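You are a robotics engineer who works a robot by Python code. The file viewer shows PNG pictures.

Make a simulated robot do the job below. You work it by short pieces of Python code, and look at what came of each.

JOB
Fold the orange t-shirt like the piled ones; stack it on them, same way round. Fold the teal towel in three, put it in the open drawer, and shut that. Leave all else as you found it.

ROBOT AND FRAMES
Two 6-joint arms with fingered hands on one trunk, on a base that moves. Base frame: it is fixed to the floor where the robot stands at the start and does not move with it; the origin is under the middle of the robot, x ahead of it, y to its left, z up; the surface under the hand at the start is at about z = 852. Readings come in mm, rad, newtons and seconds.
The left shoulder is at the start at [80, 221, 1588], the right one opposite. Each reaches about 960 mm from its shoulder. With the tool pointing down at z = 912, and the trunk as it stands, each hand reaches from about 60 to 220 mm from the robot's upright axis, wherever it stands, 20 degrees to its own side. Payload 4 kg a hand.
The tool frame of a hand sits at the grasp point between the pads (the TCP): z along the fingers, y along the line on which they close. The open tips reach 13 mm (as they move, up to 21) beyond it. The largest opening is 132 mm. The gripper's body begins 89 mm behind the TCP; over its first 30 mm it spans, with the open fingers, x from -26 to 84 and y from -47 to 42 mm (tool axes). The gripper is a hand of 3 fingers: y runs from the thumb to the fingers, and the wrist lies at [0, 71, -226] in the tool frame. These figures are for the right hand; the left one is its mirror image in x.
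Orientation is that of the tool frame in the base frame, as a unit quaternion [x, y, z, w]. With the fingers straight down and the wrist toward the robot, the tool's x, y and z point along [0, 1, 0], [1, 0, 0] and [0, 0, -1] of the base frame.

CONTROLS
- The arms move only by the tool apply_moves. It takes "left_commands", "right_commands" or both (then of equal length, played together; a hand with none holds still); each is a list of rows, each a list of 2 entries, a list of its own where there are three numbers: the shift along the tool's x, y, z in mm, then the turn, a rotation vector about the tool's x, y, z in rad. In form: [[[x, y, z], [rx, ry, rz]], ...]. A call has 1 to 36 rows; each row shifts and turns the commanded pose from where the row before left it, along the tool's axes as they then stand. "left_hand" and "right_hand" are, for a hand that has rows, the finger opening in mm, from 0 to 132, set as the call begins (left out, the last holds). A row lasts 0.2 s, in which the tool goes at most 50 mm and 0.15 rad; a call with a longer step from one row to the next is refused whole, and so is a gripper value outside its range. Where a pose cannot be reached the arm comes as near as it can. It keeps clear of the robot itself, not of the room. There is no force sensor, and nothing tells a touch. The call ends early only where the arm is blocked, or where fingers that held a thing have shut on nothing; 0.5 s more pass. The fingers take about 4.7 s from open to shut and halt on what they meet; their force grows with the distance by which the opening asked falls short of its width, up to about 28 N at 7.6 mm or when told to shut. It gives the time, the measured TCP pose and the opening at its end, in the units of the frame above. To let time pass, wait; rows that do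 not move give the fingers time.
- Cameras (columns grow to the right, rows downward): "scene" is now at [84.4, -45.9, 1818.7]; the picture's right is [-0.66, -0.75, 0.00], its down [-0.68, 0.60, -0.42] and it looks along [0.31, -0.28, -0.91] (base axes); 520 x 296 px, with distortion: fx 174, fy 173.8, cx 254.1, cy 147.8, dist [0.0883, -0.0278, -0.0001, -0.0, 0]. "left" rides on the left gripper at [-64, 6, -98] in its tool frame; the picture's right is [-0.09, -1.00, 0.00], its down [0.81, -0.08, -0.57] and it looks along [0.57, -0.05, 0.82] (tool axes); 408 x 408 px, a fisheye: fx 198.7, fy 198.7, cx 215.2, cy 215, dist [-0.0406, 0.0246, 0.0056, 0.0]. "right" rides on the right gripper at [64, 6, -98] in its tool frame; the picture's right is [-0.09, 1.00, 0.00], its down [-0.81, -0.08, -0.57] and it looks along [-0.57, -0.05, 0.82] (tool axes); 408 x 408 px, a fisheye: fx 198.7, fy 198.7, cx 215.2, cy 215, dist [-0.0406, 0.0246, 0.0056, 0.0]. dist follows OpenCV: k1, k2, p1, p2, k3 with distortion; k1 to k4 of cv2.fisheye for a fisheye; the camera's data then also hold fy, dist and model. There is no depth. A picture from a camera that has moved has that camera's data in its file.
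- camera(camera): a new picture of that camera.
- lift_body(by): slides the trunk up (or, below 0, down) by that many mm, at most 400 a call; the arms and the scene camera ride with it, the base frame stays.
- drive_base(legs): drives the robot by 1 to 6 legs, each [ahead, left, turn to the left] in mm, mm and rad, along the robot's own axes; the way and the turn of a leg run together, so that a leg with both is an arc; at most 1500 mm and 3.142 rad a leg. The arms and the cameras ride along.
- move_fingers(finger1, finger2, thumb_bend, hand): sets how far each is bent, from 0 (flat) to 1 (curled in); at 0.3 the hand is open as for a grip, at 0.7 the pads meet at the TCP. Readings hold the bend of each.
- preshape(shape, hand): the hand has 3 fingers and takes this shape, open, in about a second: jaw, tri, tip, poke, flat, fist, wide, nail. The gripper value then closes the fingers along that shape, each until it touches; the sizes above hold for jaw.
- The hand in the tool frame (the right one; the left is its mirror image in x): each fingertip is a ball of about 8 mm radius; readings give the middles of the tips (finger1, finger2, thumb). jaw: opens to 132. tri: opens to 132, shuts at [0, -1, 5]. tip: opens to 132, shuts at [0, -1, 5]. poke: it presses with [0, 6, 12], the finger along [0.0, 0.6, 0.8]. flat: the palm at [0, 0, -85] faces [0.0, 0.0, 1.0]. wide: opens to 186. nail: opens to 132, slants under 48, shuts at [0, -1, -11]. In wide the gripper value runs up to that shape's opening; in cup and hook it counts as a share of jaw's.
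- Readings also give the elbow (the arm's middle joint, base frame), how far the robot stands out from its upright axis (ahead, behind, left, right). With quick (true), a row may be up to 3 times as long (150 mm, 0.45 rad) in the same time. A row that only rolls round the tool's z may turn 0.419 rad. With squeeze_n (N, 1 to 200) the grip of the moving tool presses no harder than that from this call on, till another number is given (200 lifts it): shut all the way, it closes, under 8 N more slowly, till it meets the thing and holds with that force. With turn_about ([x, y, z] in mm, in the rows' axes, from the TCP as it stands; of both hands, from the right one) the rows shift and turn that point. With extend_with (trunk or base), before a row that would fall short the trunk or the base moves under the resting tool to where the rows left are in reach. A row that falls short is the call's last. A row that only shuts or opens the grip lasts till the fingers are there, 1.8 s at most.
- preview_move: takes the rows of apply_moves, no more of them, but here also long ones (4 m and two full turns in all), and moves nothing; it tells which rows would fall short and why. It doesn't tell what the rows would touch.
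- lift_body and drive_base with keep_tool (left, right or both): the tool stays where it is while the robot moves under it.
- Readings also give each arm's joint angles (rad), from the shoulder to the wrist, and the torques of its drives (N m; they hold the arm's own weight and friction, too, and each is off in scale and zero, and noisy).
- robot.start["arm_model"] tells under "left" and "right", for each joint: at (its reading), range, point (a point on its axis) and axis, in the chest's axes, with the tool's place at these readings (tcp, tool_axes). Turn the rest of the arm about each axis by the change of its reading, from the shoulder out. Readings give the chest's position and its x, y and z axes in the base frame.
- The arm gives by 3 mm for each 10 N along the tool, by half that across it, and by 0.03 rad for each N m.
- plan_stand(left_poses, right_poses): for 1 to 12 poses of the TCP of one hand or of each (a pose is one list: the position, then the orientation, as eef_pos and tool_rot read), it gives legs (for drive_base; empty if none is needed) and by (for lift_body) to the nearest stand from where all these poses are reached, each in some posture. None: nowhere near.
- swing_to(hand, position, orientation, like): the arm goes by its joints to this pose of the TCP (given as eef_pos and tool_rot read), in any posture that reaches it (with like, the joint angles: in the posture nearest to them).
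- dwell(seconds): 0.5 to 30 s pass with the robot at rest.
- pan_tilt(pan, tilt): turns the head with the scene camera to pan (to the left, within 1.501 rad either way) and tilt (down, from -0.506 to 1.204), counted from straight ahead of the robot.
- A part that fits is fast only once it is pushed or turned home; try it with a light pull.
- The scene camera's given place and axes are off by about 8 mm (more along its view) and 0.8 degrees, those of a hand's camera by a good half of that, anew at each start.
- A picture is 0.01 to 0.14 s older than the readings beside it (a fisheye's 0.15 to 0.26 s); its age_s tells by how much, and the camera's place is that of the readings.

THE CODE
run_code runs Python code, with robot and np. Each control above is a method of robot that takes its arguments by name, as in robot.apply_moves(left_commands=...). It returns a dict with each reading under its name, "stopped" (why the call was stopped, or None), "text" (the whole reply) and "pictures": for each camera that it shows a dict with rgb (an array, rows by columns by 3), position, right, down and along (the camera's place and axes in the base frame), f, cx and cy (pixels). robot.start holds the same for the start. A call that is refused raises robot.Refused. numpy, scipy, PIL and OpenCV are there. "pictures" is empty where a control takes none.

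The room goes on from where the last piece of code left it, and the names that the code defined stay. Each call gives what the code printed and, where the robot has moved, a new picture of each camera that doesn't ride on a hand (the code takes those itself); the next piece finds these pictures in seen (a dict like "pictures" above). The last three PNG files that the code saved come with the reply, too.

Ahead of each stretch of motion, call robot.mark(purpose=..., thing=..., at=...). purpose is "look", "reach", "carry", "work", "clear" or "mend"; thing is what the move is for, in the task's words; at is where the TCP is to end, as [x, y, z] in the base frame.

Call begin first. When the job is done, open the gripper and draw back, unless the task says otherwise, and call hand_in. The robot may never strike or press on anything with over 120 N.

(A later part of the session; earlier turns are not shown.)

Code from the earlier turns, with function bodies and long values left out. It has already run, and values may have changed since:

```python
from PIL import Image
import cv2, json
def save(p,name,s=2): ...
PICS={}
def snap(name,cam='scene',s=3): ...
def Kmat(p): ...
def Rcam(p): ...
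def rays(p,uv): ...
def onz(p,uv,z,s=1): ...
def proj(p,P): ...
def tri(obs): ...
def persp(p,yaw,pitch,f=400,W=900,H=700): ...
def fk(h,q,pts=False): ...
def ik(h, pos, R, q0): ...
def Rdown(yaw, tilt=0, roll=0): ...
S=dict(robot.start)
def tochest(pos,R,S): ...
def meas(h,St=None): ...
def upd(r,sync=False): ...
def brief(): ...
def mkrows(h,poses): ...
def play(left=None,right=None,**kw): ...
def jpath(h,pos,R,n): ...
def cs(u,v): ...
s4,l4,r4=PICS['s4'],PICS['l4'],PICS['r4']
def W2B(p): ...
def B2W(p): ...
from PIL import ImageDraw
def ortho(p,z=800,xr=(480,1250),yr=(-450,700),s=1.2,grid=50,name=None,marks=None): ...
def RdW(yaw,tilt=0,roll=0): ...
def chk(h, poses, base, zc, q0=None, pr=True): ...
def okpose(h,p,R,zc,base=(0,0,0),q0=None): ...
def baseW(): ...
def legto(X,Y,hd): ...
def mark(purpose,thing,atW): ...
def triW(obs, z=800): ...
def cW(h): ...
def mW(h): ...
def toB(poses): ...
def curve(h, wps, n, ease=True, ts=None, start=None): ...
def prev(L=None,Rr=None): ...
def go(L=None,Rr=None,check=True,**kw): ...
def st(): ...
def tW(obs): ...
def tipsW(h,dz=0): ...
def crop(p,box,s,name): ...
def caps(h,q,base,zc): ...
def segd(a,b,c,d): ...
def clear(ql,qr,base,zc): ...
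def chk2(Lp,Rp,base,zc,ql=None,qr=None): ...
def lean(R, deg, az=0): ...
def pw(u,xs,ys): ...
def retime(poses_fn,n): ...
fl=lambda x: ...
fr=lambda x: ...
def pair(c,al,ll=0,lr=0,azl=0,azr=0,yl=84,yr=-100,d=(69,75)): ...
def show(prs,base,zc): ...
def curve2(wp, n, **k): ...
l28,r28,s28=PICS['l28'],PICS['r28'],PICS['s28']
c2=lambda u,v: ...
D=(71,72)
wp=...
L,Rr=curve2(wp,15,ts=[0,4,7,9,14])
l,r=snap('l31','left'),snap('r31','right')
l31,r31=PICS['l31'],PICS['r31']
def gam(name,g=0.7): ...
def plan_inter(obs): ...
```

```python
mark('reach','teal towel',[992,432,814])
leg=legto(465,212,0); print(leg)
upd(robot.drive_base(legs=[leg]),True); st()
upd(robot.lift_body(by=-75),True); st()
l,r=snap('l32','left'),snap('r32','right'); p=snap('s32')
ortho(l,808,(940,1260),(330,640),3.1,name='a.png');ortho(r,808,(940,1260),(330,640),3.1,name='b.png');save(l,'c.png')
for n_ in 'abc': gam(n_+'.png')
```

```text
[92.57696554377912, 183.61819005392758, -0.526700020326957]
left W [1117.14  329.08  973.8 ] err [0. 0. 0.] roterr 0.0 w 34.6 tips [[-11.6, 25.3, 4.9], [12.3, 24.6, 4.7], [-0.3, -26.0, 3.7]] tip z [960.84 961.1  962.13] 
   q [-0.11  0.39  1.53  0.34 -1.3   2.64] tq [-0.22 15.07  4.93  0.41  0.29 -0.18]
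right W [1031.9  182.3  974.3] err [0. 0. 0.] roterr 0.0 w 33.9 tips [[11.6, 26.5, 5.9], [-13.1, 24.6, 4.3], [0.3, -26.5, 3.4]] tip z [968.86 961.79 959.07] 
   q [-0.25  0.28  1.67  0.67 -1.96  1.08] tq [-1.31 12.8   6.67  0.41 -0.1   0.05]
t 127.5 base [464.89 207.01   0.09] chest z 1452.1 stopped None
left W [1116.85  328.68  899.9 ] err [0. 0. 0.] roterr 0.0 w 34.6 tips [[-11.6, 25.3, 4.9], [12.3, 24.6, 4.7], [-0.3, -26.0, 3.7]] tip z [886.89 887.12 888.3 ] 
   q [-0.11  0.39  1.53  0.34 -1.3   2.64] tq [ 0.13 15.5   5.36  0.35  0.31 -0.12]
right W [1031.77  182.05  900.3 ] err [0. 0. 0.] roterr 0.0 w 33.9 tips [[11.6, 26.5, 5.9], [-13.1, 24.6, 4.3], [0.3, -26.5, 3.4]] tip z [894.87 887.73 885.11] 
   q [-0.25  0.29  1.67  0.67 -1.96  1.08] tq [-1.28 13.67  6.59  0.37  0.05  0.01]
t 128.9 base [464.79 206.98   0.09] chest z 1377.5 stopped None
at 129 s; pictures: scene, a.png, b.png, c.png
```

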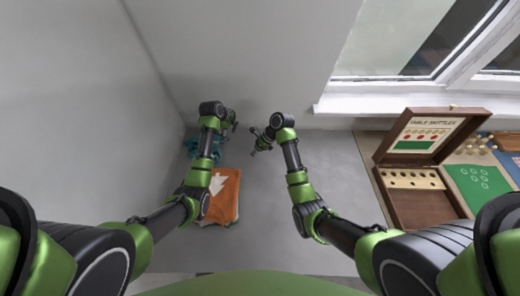

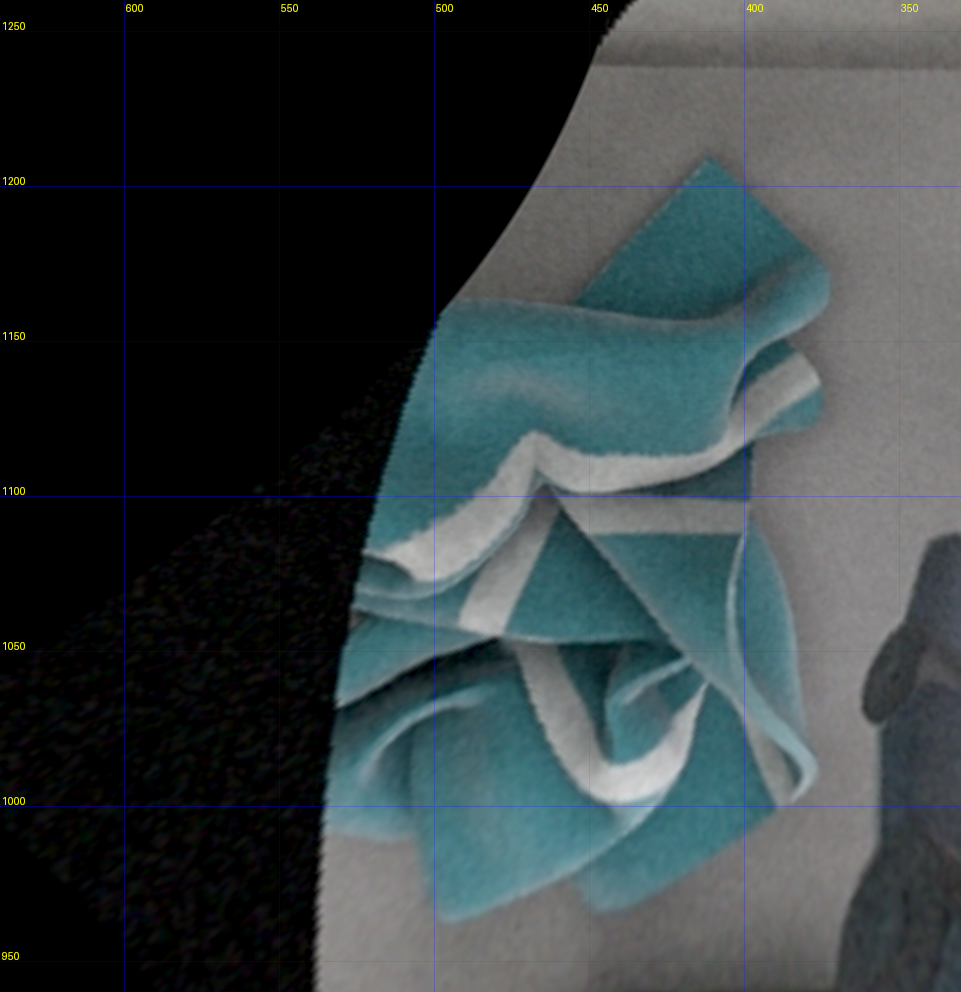

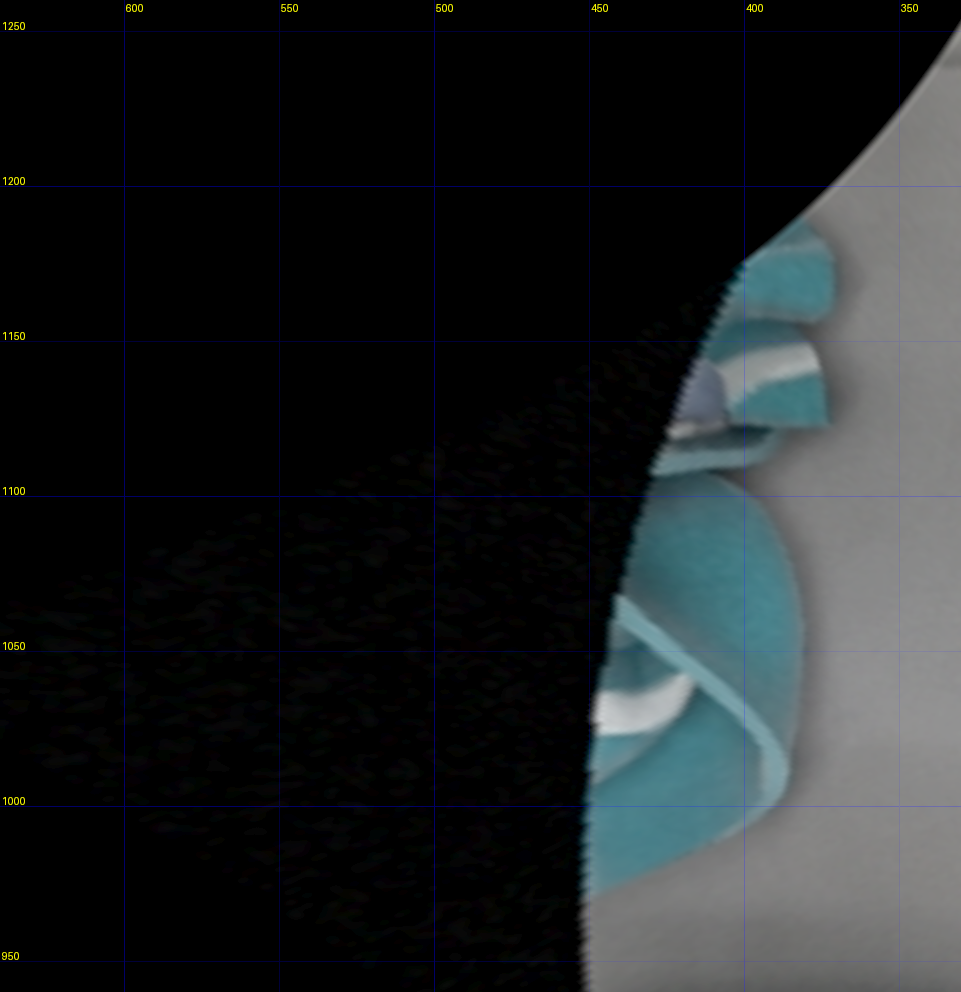

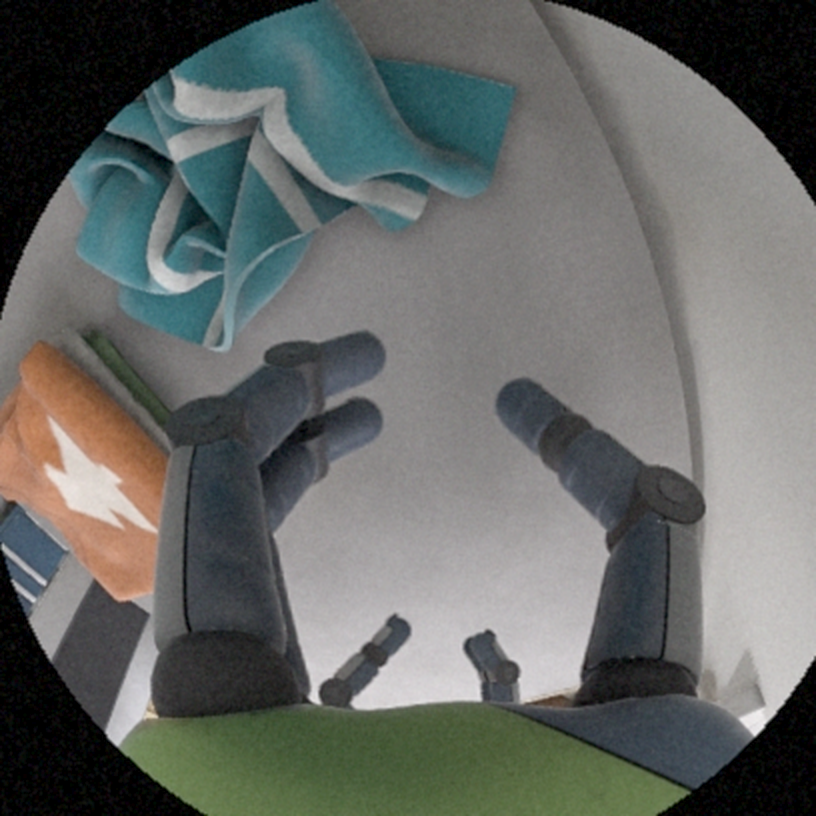

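```python
L=curve('left',[([1150,390,975],lean(RdW(125),5)),([1178,420,975],lean(RdW(100),8))],12)
Rr=curve('right',[([1012,310,900],lean(RdW(-62),8,30)),([991,430,872],RdW(-75))],12)
a,b=chk2(L[1::2],Rr[1::2],baseW(),1377,S['left_joint angles'],S['right_joint angles'])
chk2([L[-1],([1183,413,813],lean(RdW(97),8))],[([991,430,812],RdW(-75)),([1003,385,850],lean(RdW(-78),6,90))],baseW(),1377,a[-1][0],b[-1][0])
prev(L,Rr)
```

```text
[1127.  350.  930.] [-0.07  0.45  1.51  0.41 -1.37  2.52] 0 | [1027.  212.  900.] [-0.29  0.33  1.6   0.69 -1.91  1.22] 0 (81, 'lk', 'cam')
[1141.  375.  964.] [-0.01  0.51  1.52  0.5  -1.48  2.37] 0 | [1021.  254.  900.] [-0.38  0.38  1.53  0.71 -1.82  1.42] 0 (82, 'fi', 'cam')
[1154.  395.  975.] [ 0.04  0.56  1.46  0.59 -1.54  2.19] 0 | [1013.  304.  900.] [-0.46  0.44  1.43  0.72 -1.72  1.64] 0 (69, 'fi', 'cam')
[1165.  409.  975.] [ 0.07  0.61  1.38  0.66 -1.6   2.02] 0 | [1004.  355.  895.] [-0.55  0.51  1.31  0.69 -1.6   1.79] 0 (63, 'fi', 'cam')
[1173.  418.  975.] [ 0.09  0.65  1.31  0.7  -1.66  1.87] 0 | [997. 399. 882.] [-0.62  0.58  1.17  0.66 -1.49  1.9 ] 0 (50, 'fa', 'wr')
[1178.  420.  975.] [ 0.1   0.68  1.26  0.71 -1.7   1.78] 0 | [991. 430. 872.] [-0.67  0.64  1.03  0.64 -1.39  1.96] 0 (26, 'fa', 'wr')
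[1178.  420.  975.] [ 0.1   0.68  1.26  0.71 -1.7   1.78] 0 | [991 430 812] [-0.67  0.67  0.81  0.68 -1.24  1.83] 0 (61, 'fa', 'wr')
[1183  413  813] [ 0.09  0.7   0.75  0.73 -1.35  1.42] 0 | [1003  385  850] [-0.57  0.53  1.14  0.75 -1.37  1.88] 0 (39, 'lk', 'cam')
preview [(23.1, 0.081), (26.2, 0.091)] every row is in reach
at 129 s; pictures: scene
```

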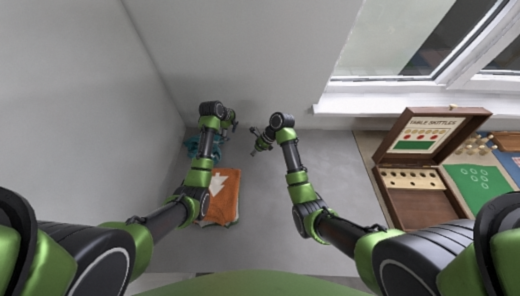

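```python
go(L,Rr,check=False,left_hand=32,right_hand=32); st()
l,r=snap('l33','left'),snap('r33','right')
ortho(r,806,(930,1070),(360,510),6,name='a.png',marks=list(tipsW('right')),grid=25);save(r,'b.png');ortho(l,806,(940,1260),(330,640),3.1,name='c.png')
for n_ in 'abc': gam(n_+'.png')
```

```text
left W [1177.78  420.84  974.2 ] err [-0.22  0.84 -0.8 ] roterr 0.003 w 32.7 tips [[-12.2, 23.6, 5.2], [12.3, 23.9, 4.7], [0.2, -25.2, 4.1]] tip z [962.11 959.27 962.75] 
   q [ 0.11  0.65  1.32  0.72 -1.72  1.79] tq [ 0.01 19.38  4.43  0.61  0.17 -0.24]
right W [991.14 429.89 870.8 ] err [ 0.14 -0.11 -1.2 ] roterr 0.008 w 31.5 tips [[11.6, 24.1, 4.8], [-11.6, 24.4, 5.5], [-0.2, -24.5, 4.4]] tip z [858.22 857.47 858.2 ] 
   q [-0.69  0.62  1.07  0.63 -1.4   1.98] tq [-1.63 19.32  6.75  0.42  0.19  0.02]
t 131.8 base [464.79 206.98   0.09] chest z 1377.5 stopped None
at 132 s; pictures: scene, a.png, b.png, c.png
```

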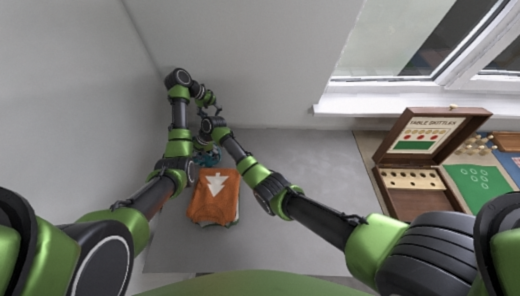

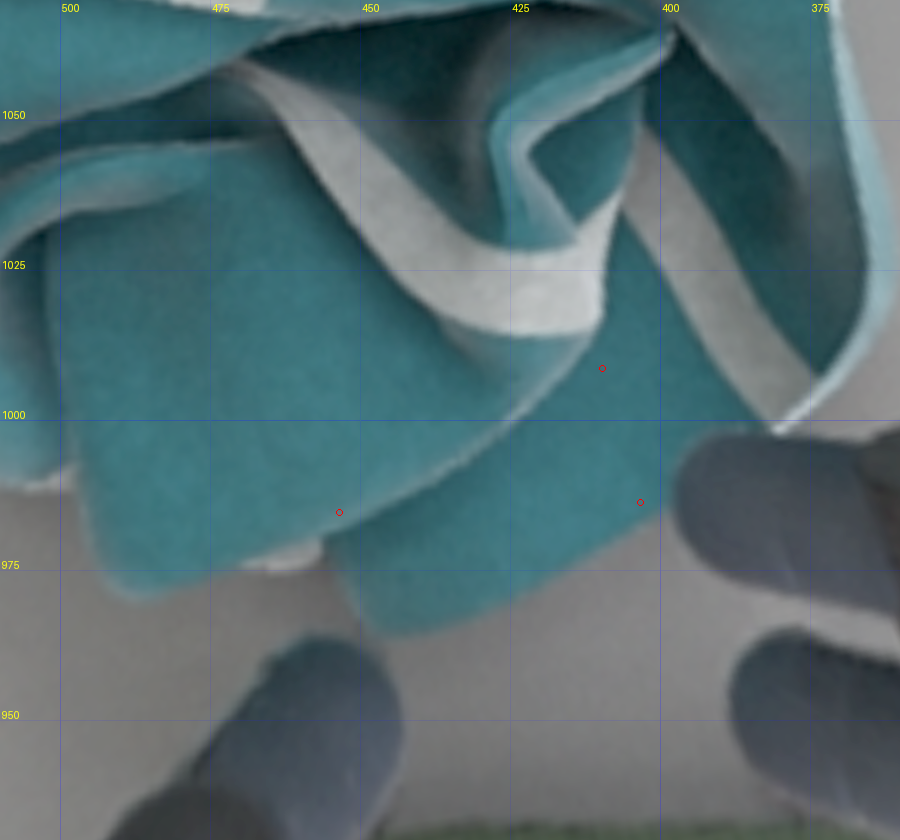

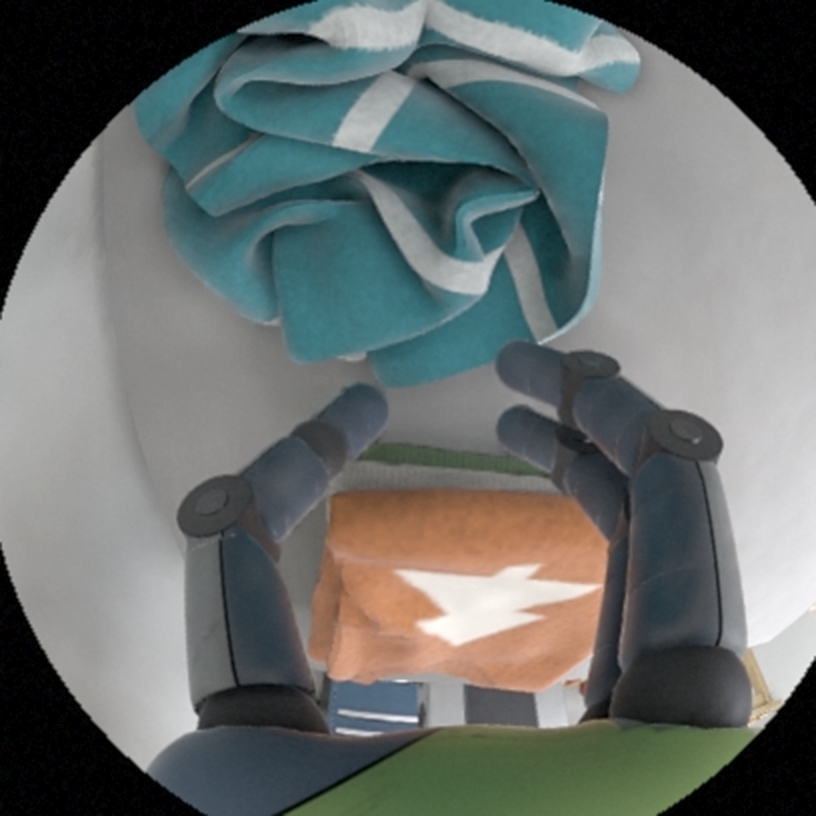

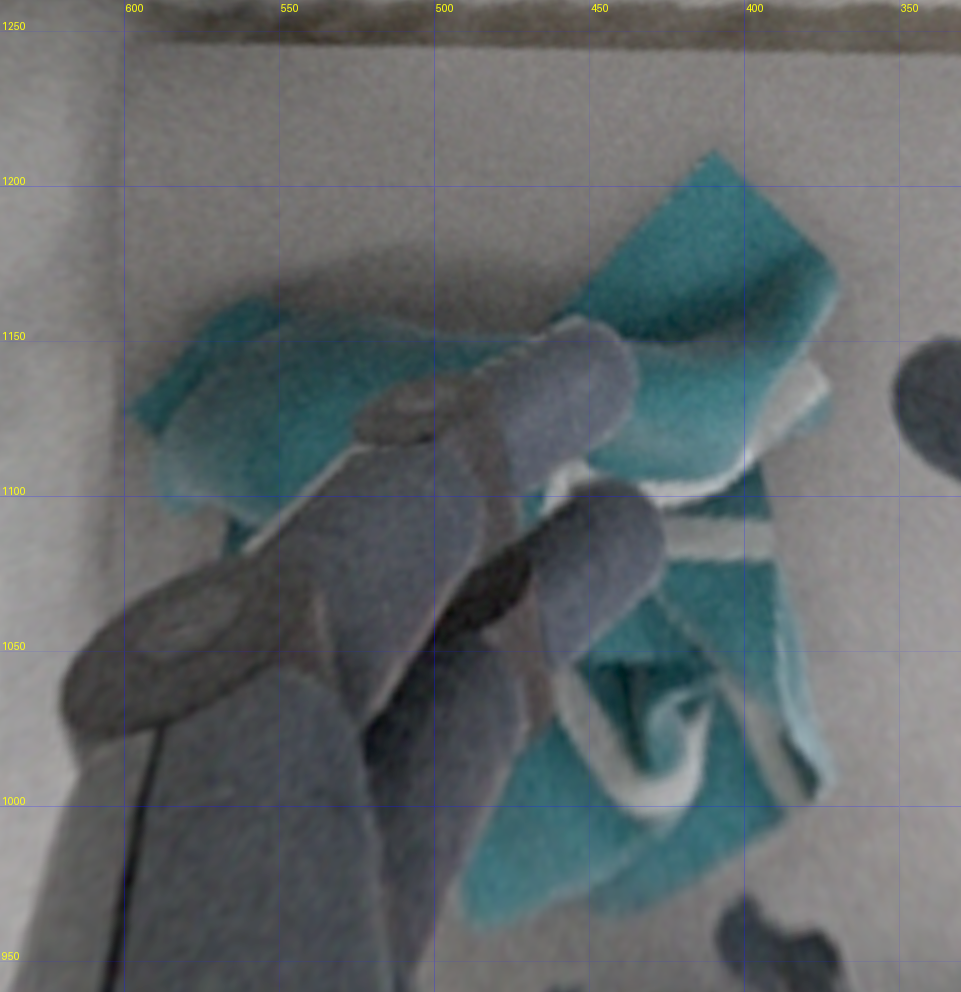

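```python
Rr=curve('right',[([988,423,845],RdW(-68)),([989,422,812.5],RdW(-66))],6)
go(None,Rr); st()
snap('r34a','right')
mark('work','teal towel',[1003,380,850])
go(None,[cW('right')]*1,check=False,right_hand=0); st()
l,r=snap('l34','left'),snap('r34','right'); gam('r34.png'); gam('r34a.png')
```

```text
preview [(12.8, 0.047)] every row is in reach
left W [1176.79  420.31  974.9 ] err [-1.21  0.31 -0.1 ] roterr 0.003 w 32.7 tips [[-12.2, 23.6, 5.2], [12.3, 23.9, 4.7], [0.2, -25.2, 4.1]] tip z [962.81 959.97 963.45] 
   q [ 0.11  0.65  1.31  0.72 -1.72  1.79] tq [ 0.03 19.89  4.92  0.57  0.19 -0.25]
right W [988.91 423.32 817.2 ] err [-0.09  1.32  4.7 ] roterr 0.003 w 31.9 tips [[11.6, 24.1, 4.8], [-11.6, 24.4, 5.5], [0.0, -24.1, 4.2]] tip z [804.43 803.68 805.  ] 
   q [-0.67  0.67  0.83  0.69 -1.35  1.72] tq [-0.42 14.74  2.59 -0.64  0.46 -0.21]
t 133.5 base [464.79 206.98   0.09] chest z 1377.8 stopped None
left W [1177.49  420.75  974.6 ] err [-0.51  0.75 -0.4 ] roterr 0.003 w 32.7 tips [[-12.2, 23.6, 5.2], [12.3, 23.9, 4.7], [0.2, -25.2, 4.1]] tip z [962.51 959.67 963.15] 
   q [ 0.11  0.65  1.32  0.72 -1.72  1.79] tq [ 0.82 18.52  4.69  0.68  0.23 -0.25]
right W [989.99 423.55 815.2 ] err [0.99 1.55 2.7 ] roterr 0.004 w 8.5 tips [[11.9, 0.3, 4.7], [-11.9, -0.3, 3.1], [-0.2, -16.8, 0.6]] tip z [802.55 804.05 806.6 ] 
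   q [-0.67  0.67  0.83  0.69 -1.35  1.71] tq [-0.96 15.62  3.52 -0.45 -0.14  0.1 ]
t 135.9 base [464.79 206.98   0.09] chest z 1377.5 stopped None
at 136 s; pictures: scene, l34.png, r34.png, r34a.png
```

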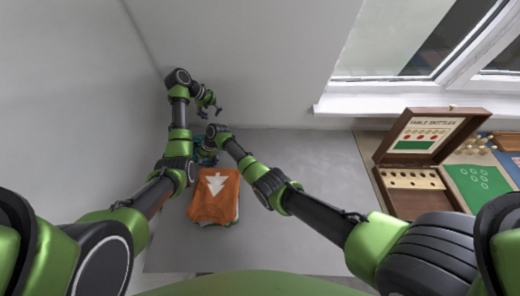

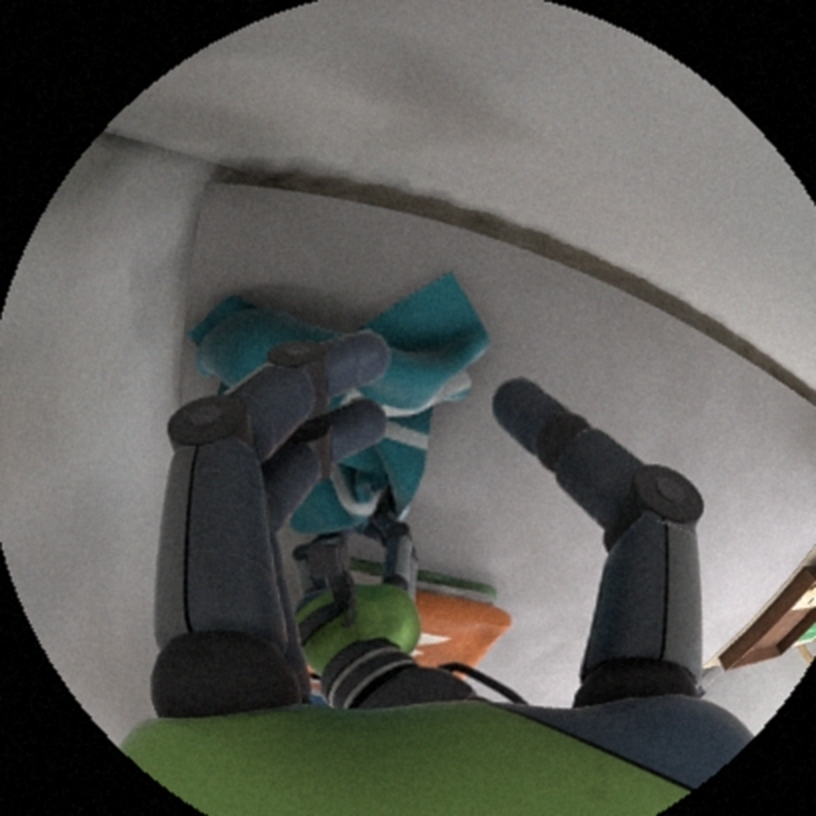

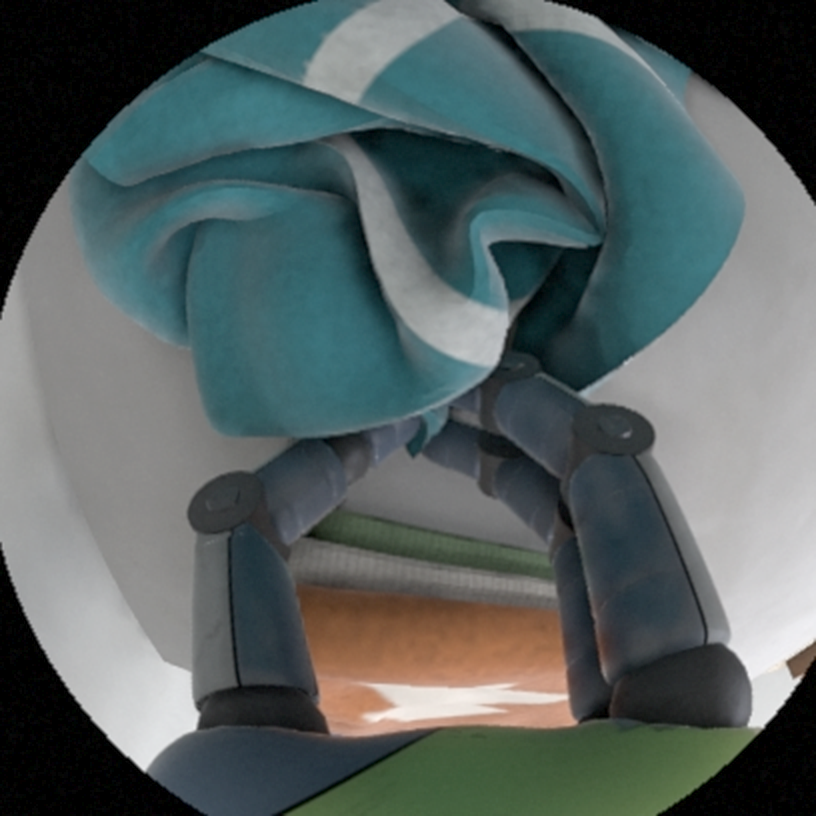

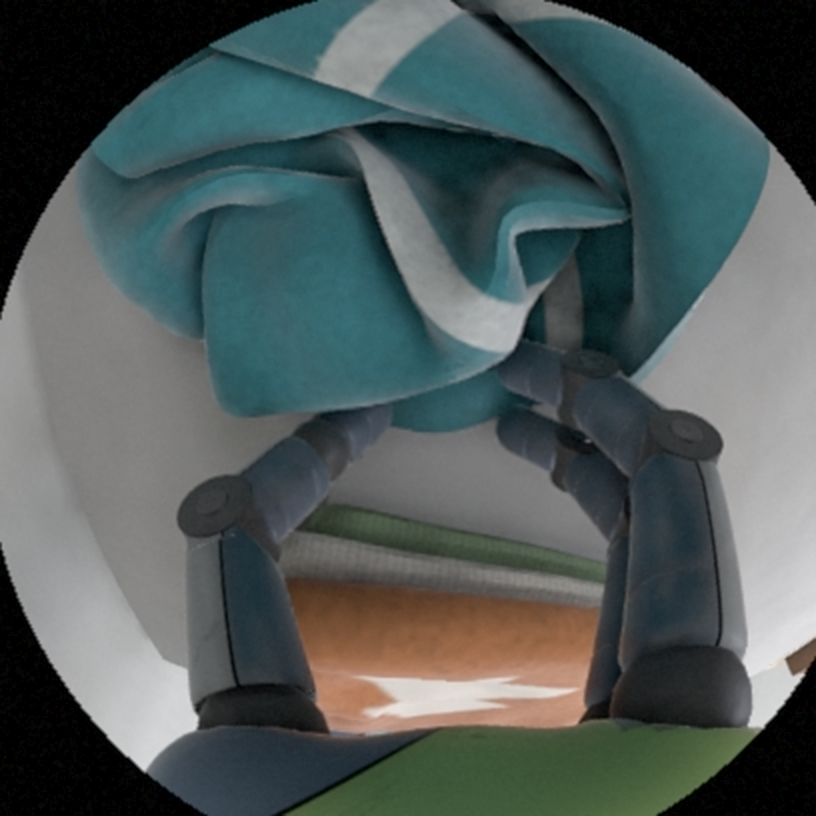

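```python
L=curve('left',[([1182,414,920],lean(RdW(98),8)),([1184,411,850],lean(RdW(96),8))],9)
Rr=curve('right',[([993,402,824],lean(RdW(-70),3,90)),([998,378,838],lean(RdW(-76),7,90))],9)
a,b=chk2(L[::2],Rr[::2],baseW(),1377,S['left_joint angles'],S['right_joint angles'])
mark('reach','teal towel',[1184,411,813])
go(L,Rr); st()
l,r=snap('l35','left'),snap('r35','right')
ortho(l,805,(1110,1250),(330,480),6,name='a.png',marks=list(tipsW('left')),grid=25);save(l,'b.png');save(r,'c.png')
for n_ in 'abc': gam(n_+'.png')
```

```text
[1179.  419.  966.] [ 0.1   0.67  1.24  0.71 -1.68  1.76] 0 | [990. 418. 815.] [-0.65  0.67  0.82  0.71 -1.35  1.7 ] 0 (64, 'lk', 'wr')
[1181.  415.  938.] [ 0.09  0.66  1.17  0.71 -1.63  1.7 ] 0 | [992. 407. 821.] [-0.62  0.62  0.92  0.72 -1.36  1.73] 0 (65, 'fa', 'wr')
[1183.  413.  904.] [ 0.09  0.66  1.08  0.71 -1.57  1.63] 0 | [994. 395. 828.] [-0.6   0.57  1.02  0.74 -1.37  1.77] 0 (70, 'fa', 'wr')
[1184.  411.  872.] [ 0.08  0.67  0.97  0.71 -1.5   1.55] 0 | [997. 385. 834.] [-0.57  0.53  1.09  0.77 -1.38  1.8 ] 0 (63, 'lk', 'cam')
[1184.  411.  850.] [ 0.08  0.68  0.89  0.71 -1.45  1.5 ] 0 | [998. 378. 838.] [-0.55  0.5   1.14  0.78 -1.37  1.82] 0 (53, 'lk', 'cam')
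preview [(17.5, 0.011), (7.2, 0.03)] every row is in reach
left W [1184.25  410.61  849.  ] err [ 0.25 -0.39 -1.  ] roterr 0.006 w 32.6 tips [[-12.2, 23.6, 5.2], [12.3, 23.9, 4.7], [0.2, -25.2, 4.1]] tip z [837.25 834.42 837.18] 
   q [ 0.09  0.64  0.96  0.71 -1.48  1.52] tq [ 0.   19.5   5.03  0.56  0.12 -0.22]
right W [997.48 377.79 836.9 ] err [-0.52 -0.21 -1.1 ] roterr 0.005 w 7.0 tips [[12.2, -0.9, 3.8], [-11.8, -2.1, 2.9], [0.2, -14.4, 0.4]] tip z [825.57 825.93 830.16] 
   q [-0.57  0.48  1.17  0.77 -1.38  1.84] tq [-0.99 17.55  6.16  0.44  0.08  0.04]
t 139.0 base [464.79 206.98   0.09] chest z 1377.5 stopped None
at 139 s; pictures: scene, a.png, b.png, c.png
```

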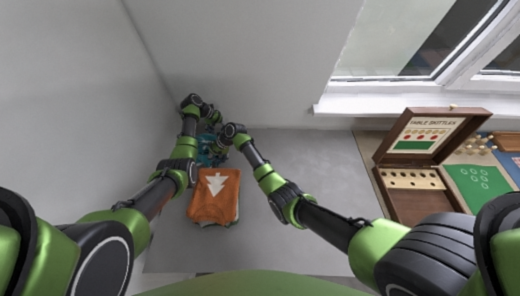

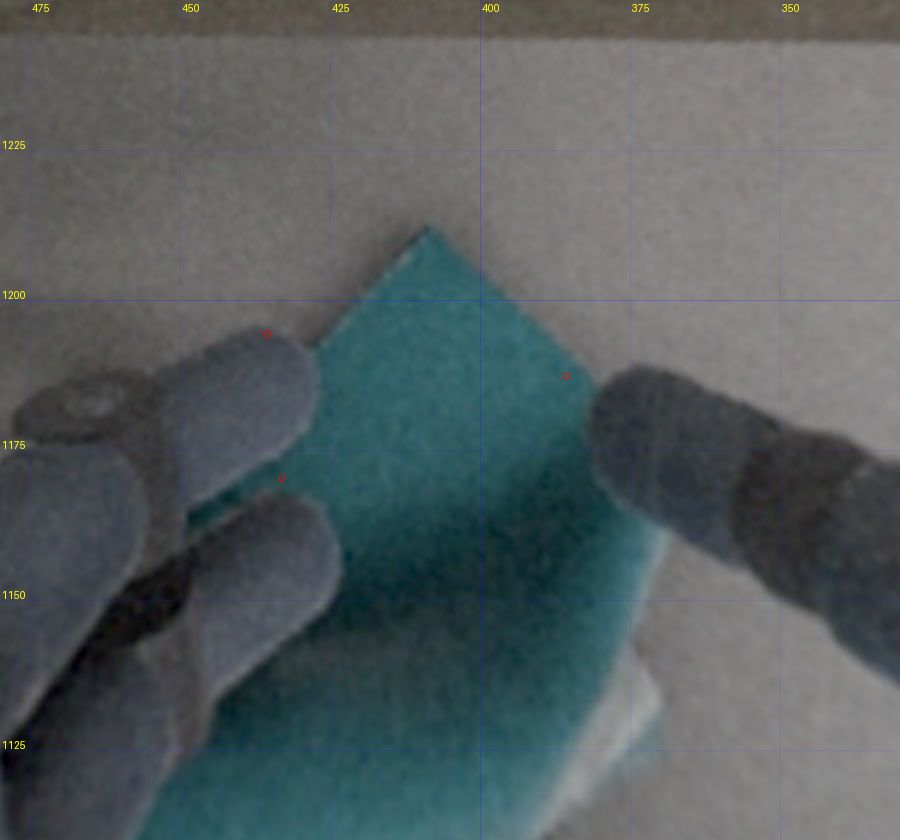

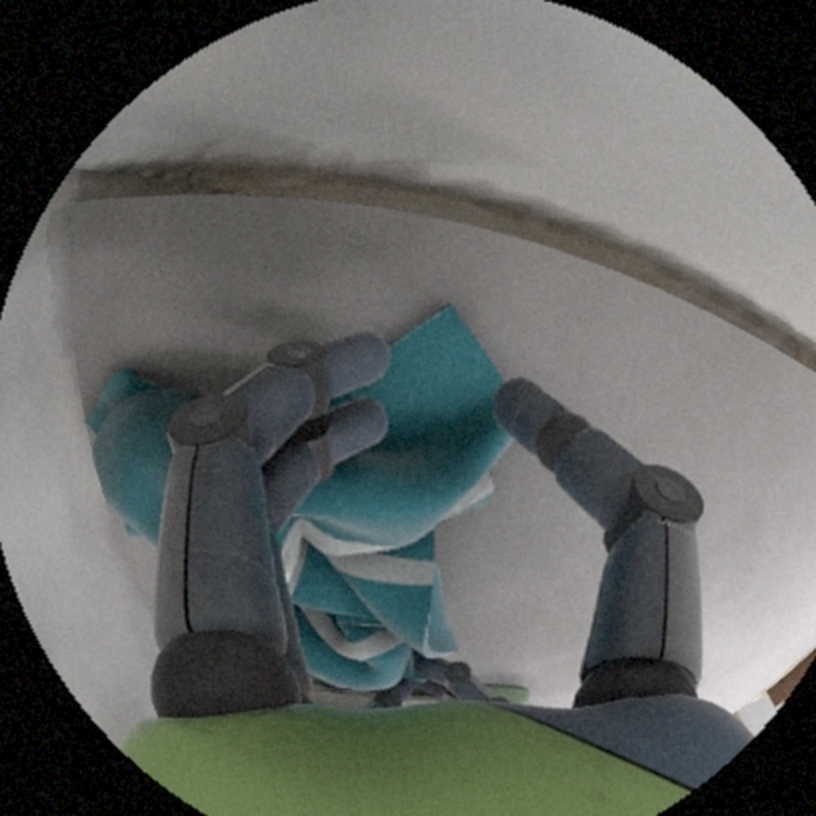

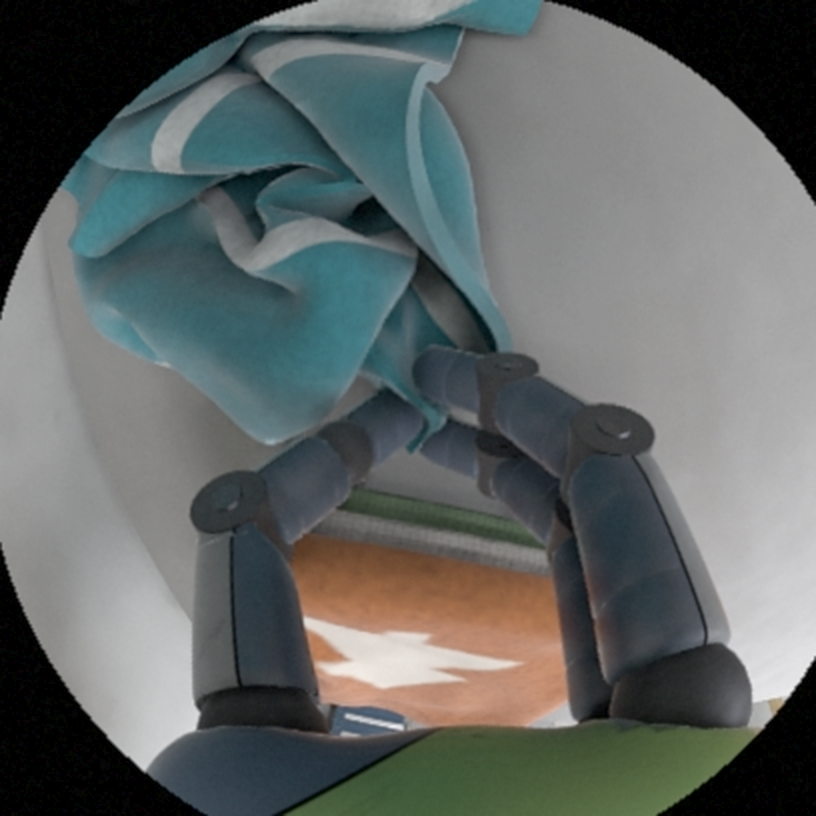

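```python
L=curve('left',[([1181,410,812.5],lean(RdW(96),6))],5)
go(L,None); st()
mark('work','teal towel',[1090,400,1050])
go([cW('left')]*4,None,check=False,left_hand=0); st()
l,r=snap('l36','left'),snap('r36','right'); gam('l36.png'); gam('r36.png')
```

```text
preview [(9.4, 0.009)] every row is in reach
left W [1182.    410.42  816.4 ] err [1.   0.42 3.9 ] roterr 0.009 w 33.3 tips [[-12.2, 23.6, 5.2], [12.2, 22.6, 3.9], [0.2, -25.2, 4.1]] tip z [804.43 803.08 804.44] 
   q [ 0.09  0.68  0.8   0.71 -1.4   1.46] tq [-1.72 13.8   1.01  0.47 -0.14 -0.2 ]
right W [996.44 377.77 837.3 ] err [-1.56 -0.23 -0.7 ] roterr 0.006 w 7.0 tips [[12.2, -0.9, 3.8], [-11.8, -2.1, 2.9], [0.2, -14.4, 0.4]] tip z [825.97 826.32 830.53] 
   q [-0.57  0.48  1.17  0.77 -1.37  1.84] tq [-0.73 17.68  6.67  0.6   0.24 -0.01]
t 140.4 base [464.79 206.98   0.09] chest z 1377.8 stopped None
left W [1182.34  410.01  814.6 ] err [1.34 0.01 2.1 ] roterr 0.007 w 2.1 tips [[-12.2, 7.4, 6.3], [12.1, 11.8, 1.1], [0.5, -4.2, 2.6]] tip z [801.6  804.08 804.  ] 
   q [ 0.09  0.68  0.8   0.72 -1.4   1.45] tq [-0.12 14.22  2.64  0.35 -0.3  -0.16]
right W [997.26 377.51 837.7 ] err [-0.74 -0.49 -0.3 ] roterr 0.005 w 7.0 tips [[12.2, -0.9, 3.8], [-11.8, -2.1, 2.9], [0.2, -14.4, 0.4]] tip z [826.37 826.73 830.96] 
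   q [-0.57  0.48  1.17  0.77 -1.38  1.84] tq [-1.03 17.23  7.13  0.47  0.16  0.04]
t 142.9 base [464.79 206.98   0.09] chest z 1377.5 stopped None
at 143 s; pictures: scene, l36.png, r36.png
```

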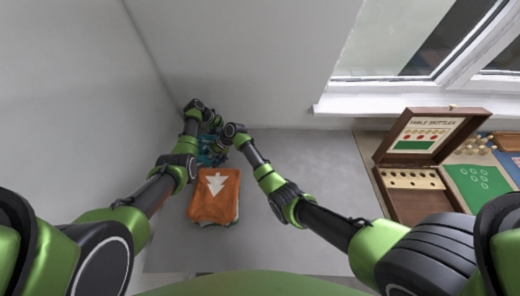

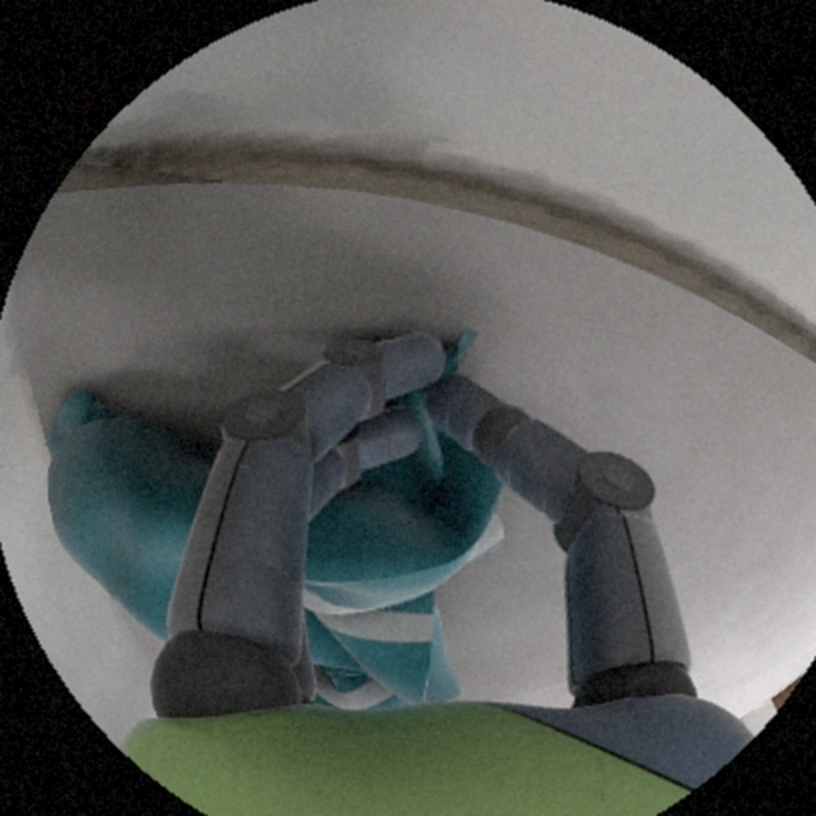

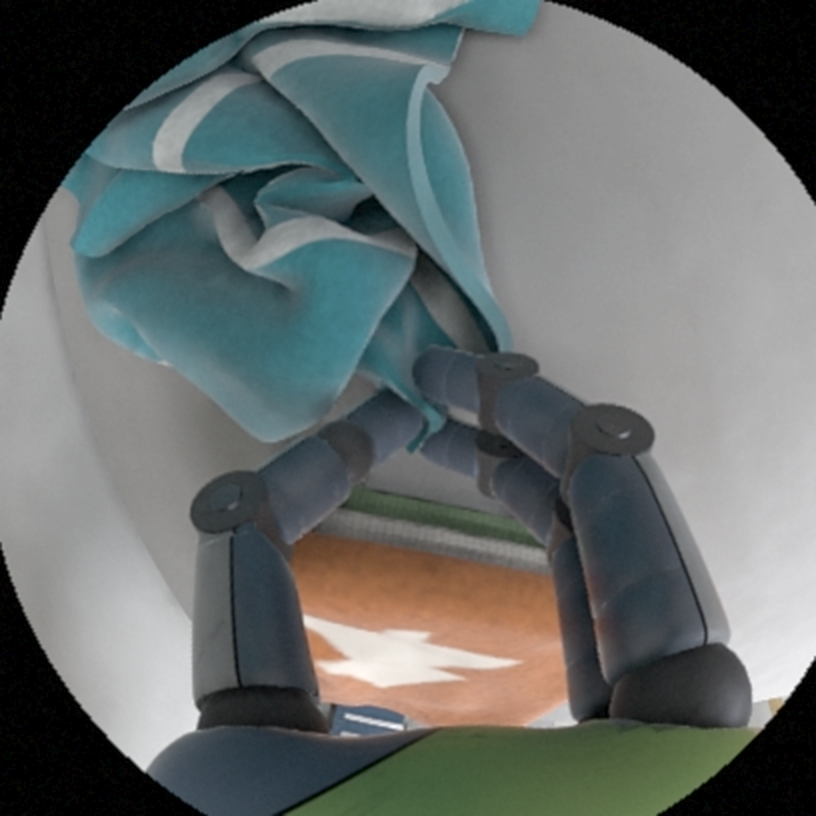

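```python
ts=[0,1,2.5,4]
L=curve('left',[([1178,408,880],lean(RdW(102),7)),([1160,400,1020],lean(RdW(130),8)),([1130,395,1150],lean(RdW(158),10))],17,ts=ts)
Rr=curve('right',[([1025,335,895],lean(RdW(-78),10,60)),([1075,190,1030],lean(RdW(-84),20,20)),([1110,65,1150],lean(RdW(-88),28,5))],17,ts=ts)
a,b=chk2(L[::2],Rr[::2],baseW(),1377,S['left_joint angles'],S['right_joint angles'])
go(L,Rr); st()
l,r=snap('l37','left'),snap('r37','right'); p=snap('s37'); gam('l37.png'); gam('r37.png'); gam('s37.png')
```

```text
[1181.  410.  821.] [ 0.08  0.71  0.75  0.72 -1.38  1.46] 0 | [1002.  374.  845.] [-0.55  0.5   1.17  0.78 -1.38  1.82] 0 (46, 'lk', 'cam')
[1180.  409.  845.] [ 0.08  0.67  0.89  0.71 -1.43  1.55] 0 | [1011.  360.  865.] [-0.52  0.47  1.26  0.77 -1.42  1.84] 0 (46, 'lk', 'cam')
[1178.  408.  880.] [ 0.08  0.64  1.06  0.7  -1.49  1.67] 0 | [1025.  335.  895.] [-0.47  0.45  1.38  0.77 -1.48  1.86] 0 (52, 'lk', 'cam')
[1173.  405.  929.] [ 0.07  0.59  1.27  0.67 -1.49  1.92] 0 | [1044.  288.  941.] [-0.39  0.42  1.56  0.74 -1.56  1.88] 0 (81, 'lk', 'cam')
[1165.  402.  987.] [ 0.05  0.57  1.47  0.6  -1.52  2.19] 0 | [1064.  225.  998.] [-0.28  0.42  1.74  0.74 -1.68  1.89] 0 (131, 'lk', 'cam')
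[1156.  399. 1040.] [ 0.04  0.58  1.62  0.5  -1.55  2.43] 0 | [1081.  170. 1049.] [-0.18  0.45  1.84  0.76 -1.77  1.89] 0 (167, 'hd', 'fi')
[1147.  397. 1086.] [ 0.02  0.6   1.74  0.4  -1.59  2.63] 0 | [1094.  125. 1092.] [-0.1   0.5   1.9   0.78 -1.85  1.89] 0 (200, 'fi', 'fi')
[1137.  396. 1123.] [-0.    0.63  1.82  0.31 -1.64  2.78] 0 | [1104.   90. 1126.] [-0.04  0.55  1.93  0.79 -1.9   1.89] 0 (229, 'fi', 'fi')
[1130.  395. 1150.] [-0.02  0.65  1.87  0.23 -1.69  2.88] 0 | [1110.   65. 1150.] [ 0.01  0.59  1.94  0.81 -1.93  1.89] 0 (251, 'lk', 'hd')
preview [(29.4, 0.096), (44.3, 0.05)] every row is in reach
left W [1129.95  393.93 1149.4 ] err [-0.05 -1.07 -0.6 ] roterr 0.008 w 1.2 tips [[-12.2, 7.2, 6.2], [12.1, 12.1, 2.4], [0.3, -1.0, 1.6]] tip z [1135.   1136.33 1139.96] 
   q [-0.01  0.64  1.91  0.24 -1.71  2.88] tq [ 0.71 17.75  3.21  0.02  0.57 -0.3 ]
right W [1109.53   63.95 1149.7 ] err [-0.47 -1.05 -0.3 ] roterr 0.006 w 6.5 tips [[11.9, 0.3, 4.1], [-12.4, -1.3, 3.6], [-0.1, -13.8, 0.8]] tip z [1143.63 1132.75 1141.2 ] 
   q [-0.    0.58  1.98  0.8  -1.95  1.91] tq [-1.15 17.11  4.59  0.2   0.66 -0.08]
t 147.3 base [464.79 206.98   0.09] chest z 1377.5 stopped None
at 149 s; pictures: scene, l37.png, r37.png, s37.png
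```

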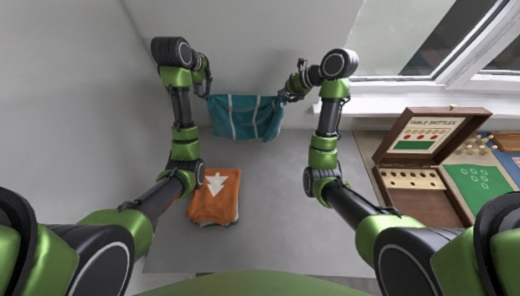

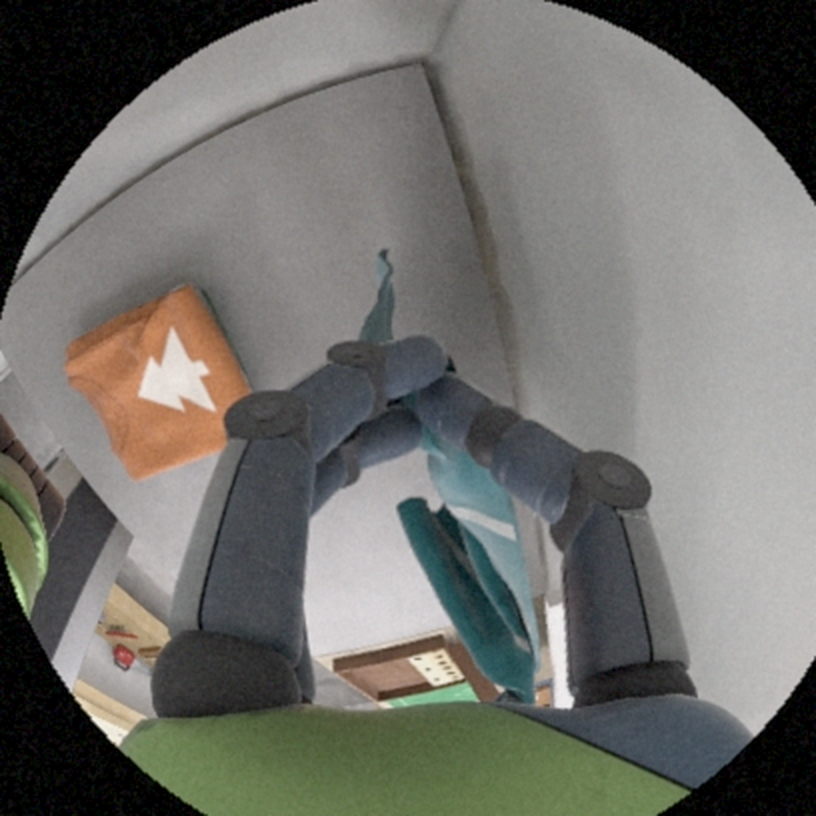

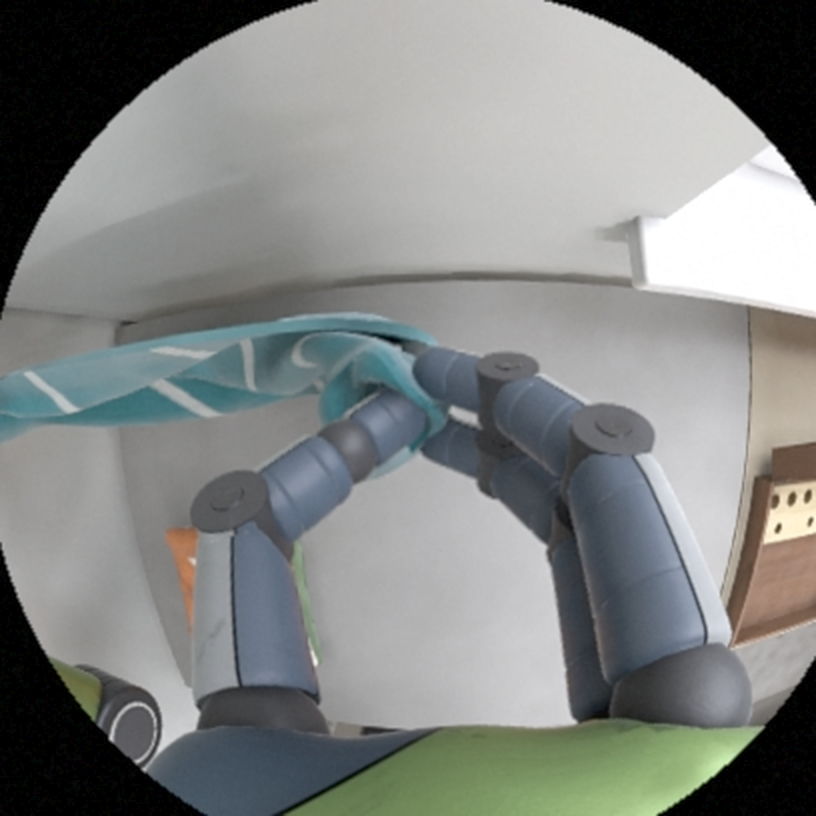

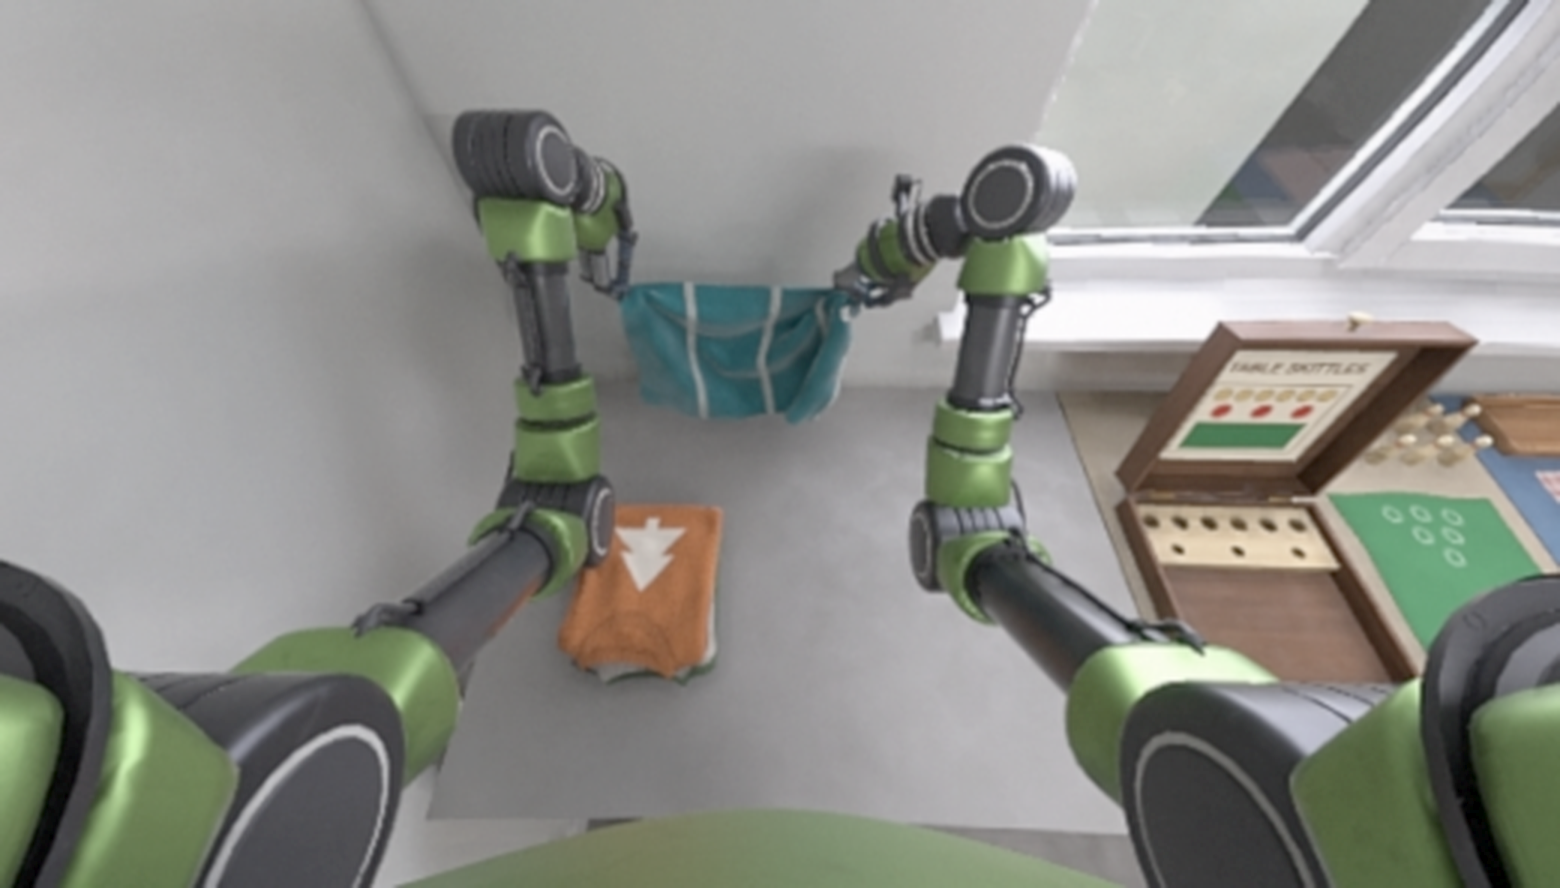

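```python
s37,l37,r37=PICS['s37'],PICS['l37'],PICS['r37']
def orthoX(p,X,yr,zr,s,name):
    H=int((zr[1]-zr[0])*s); Wd=int((yr[1]-yr[0])*s)
    u,v=np.meshgrid(np.arange(Wd),np.arange(H))
    P=np.stack([np.full(u.shape,float(X)),yr[1]-u/s,zr[1]-v/s],-1).reshape(-1,3)
    uv=proj(p,W2B(P)).reshape(H,Wd,2).astype(np.float32)
    im=Image.fromarray(cv2.remap(p['rgb'],uv[...,0],uv[...,1],cv2.INTER_CUBIC)); d=ImageDraw.Draw(im)
    for z in range(int(np.ceil(zr[0]/50))*50,int(zr[1]),50): d.line([(0,(zr[1]-z)*s),(12,(zr[1]-z)*s)],fill=(255,255,0)); d.text((14,(zr[1]-z)*s-5),str(z),fill=(255,255,0))
    for y in range(int(np.ceil(yr[0]/50))*50,int(yr[1]),50): d.line([((yr[1]-y)*s,0),((yr[1]-y)*s,12)],fill=(255,255,0)); d.text(((yr[1]-y)*s+2,12),str(y),fill=(255,255,0))
    im.save(name)
orthoX(s37,1120,(-20,470),(780,1220),2.2,'a.png'); gam('a.png')
crop(r37,(0,130,240,260),6,'b.png'); crop(l37,(165,115,290,360),4,'c.png'); gam('c.png')
```

```text
at 149 s; pictures: a.png, b.png, c.png
```

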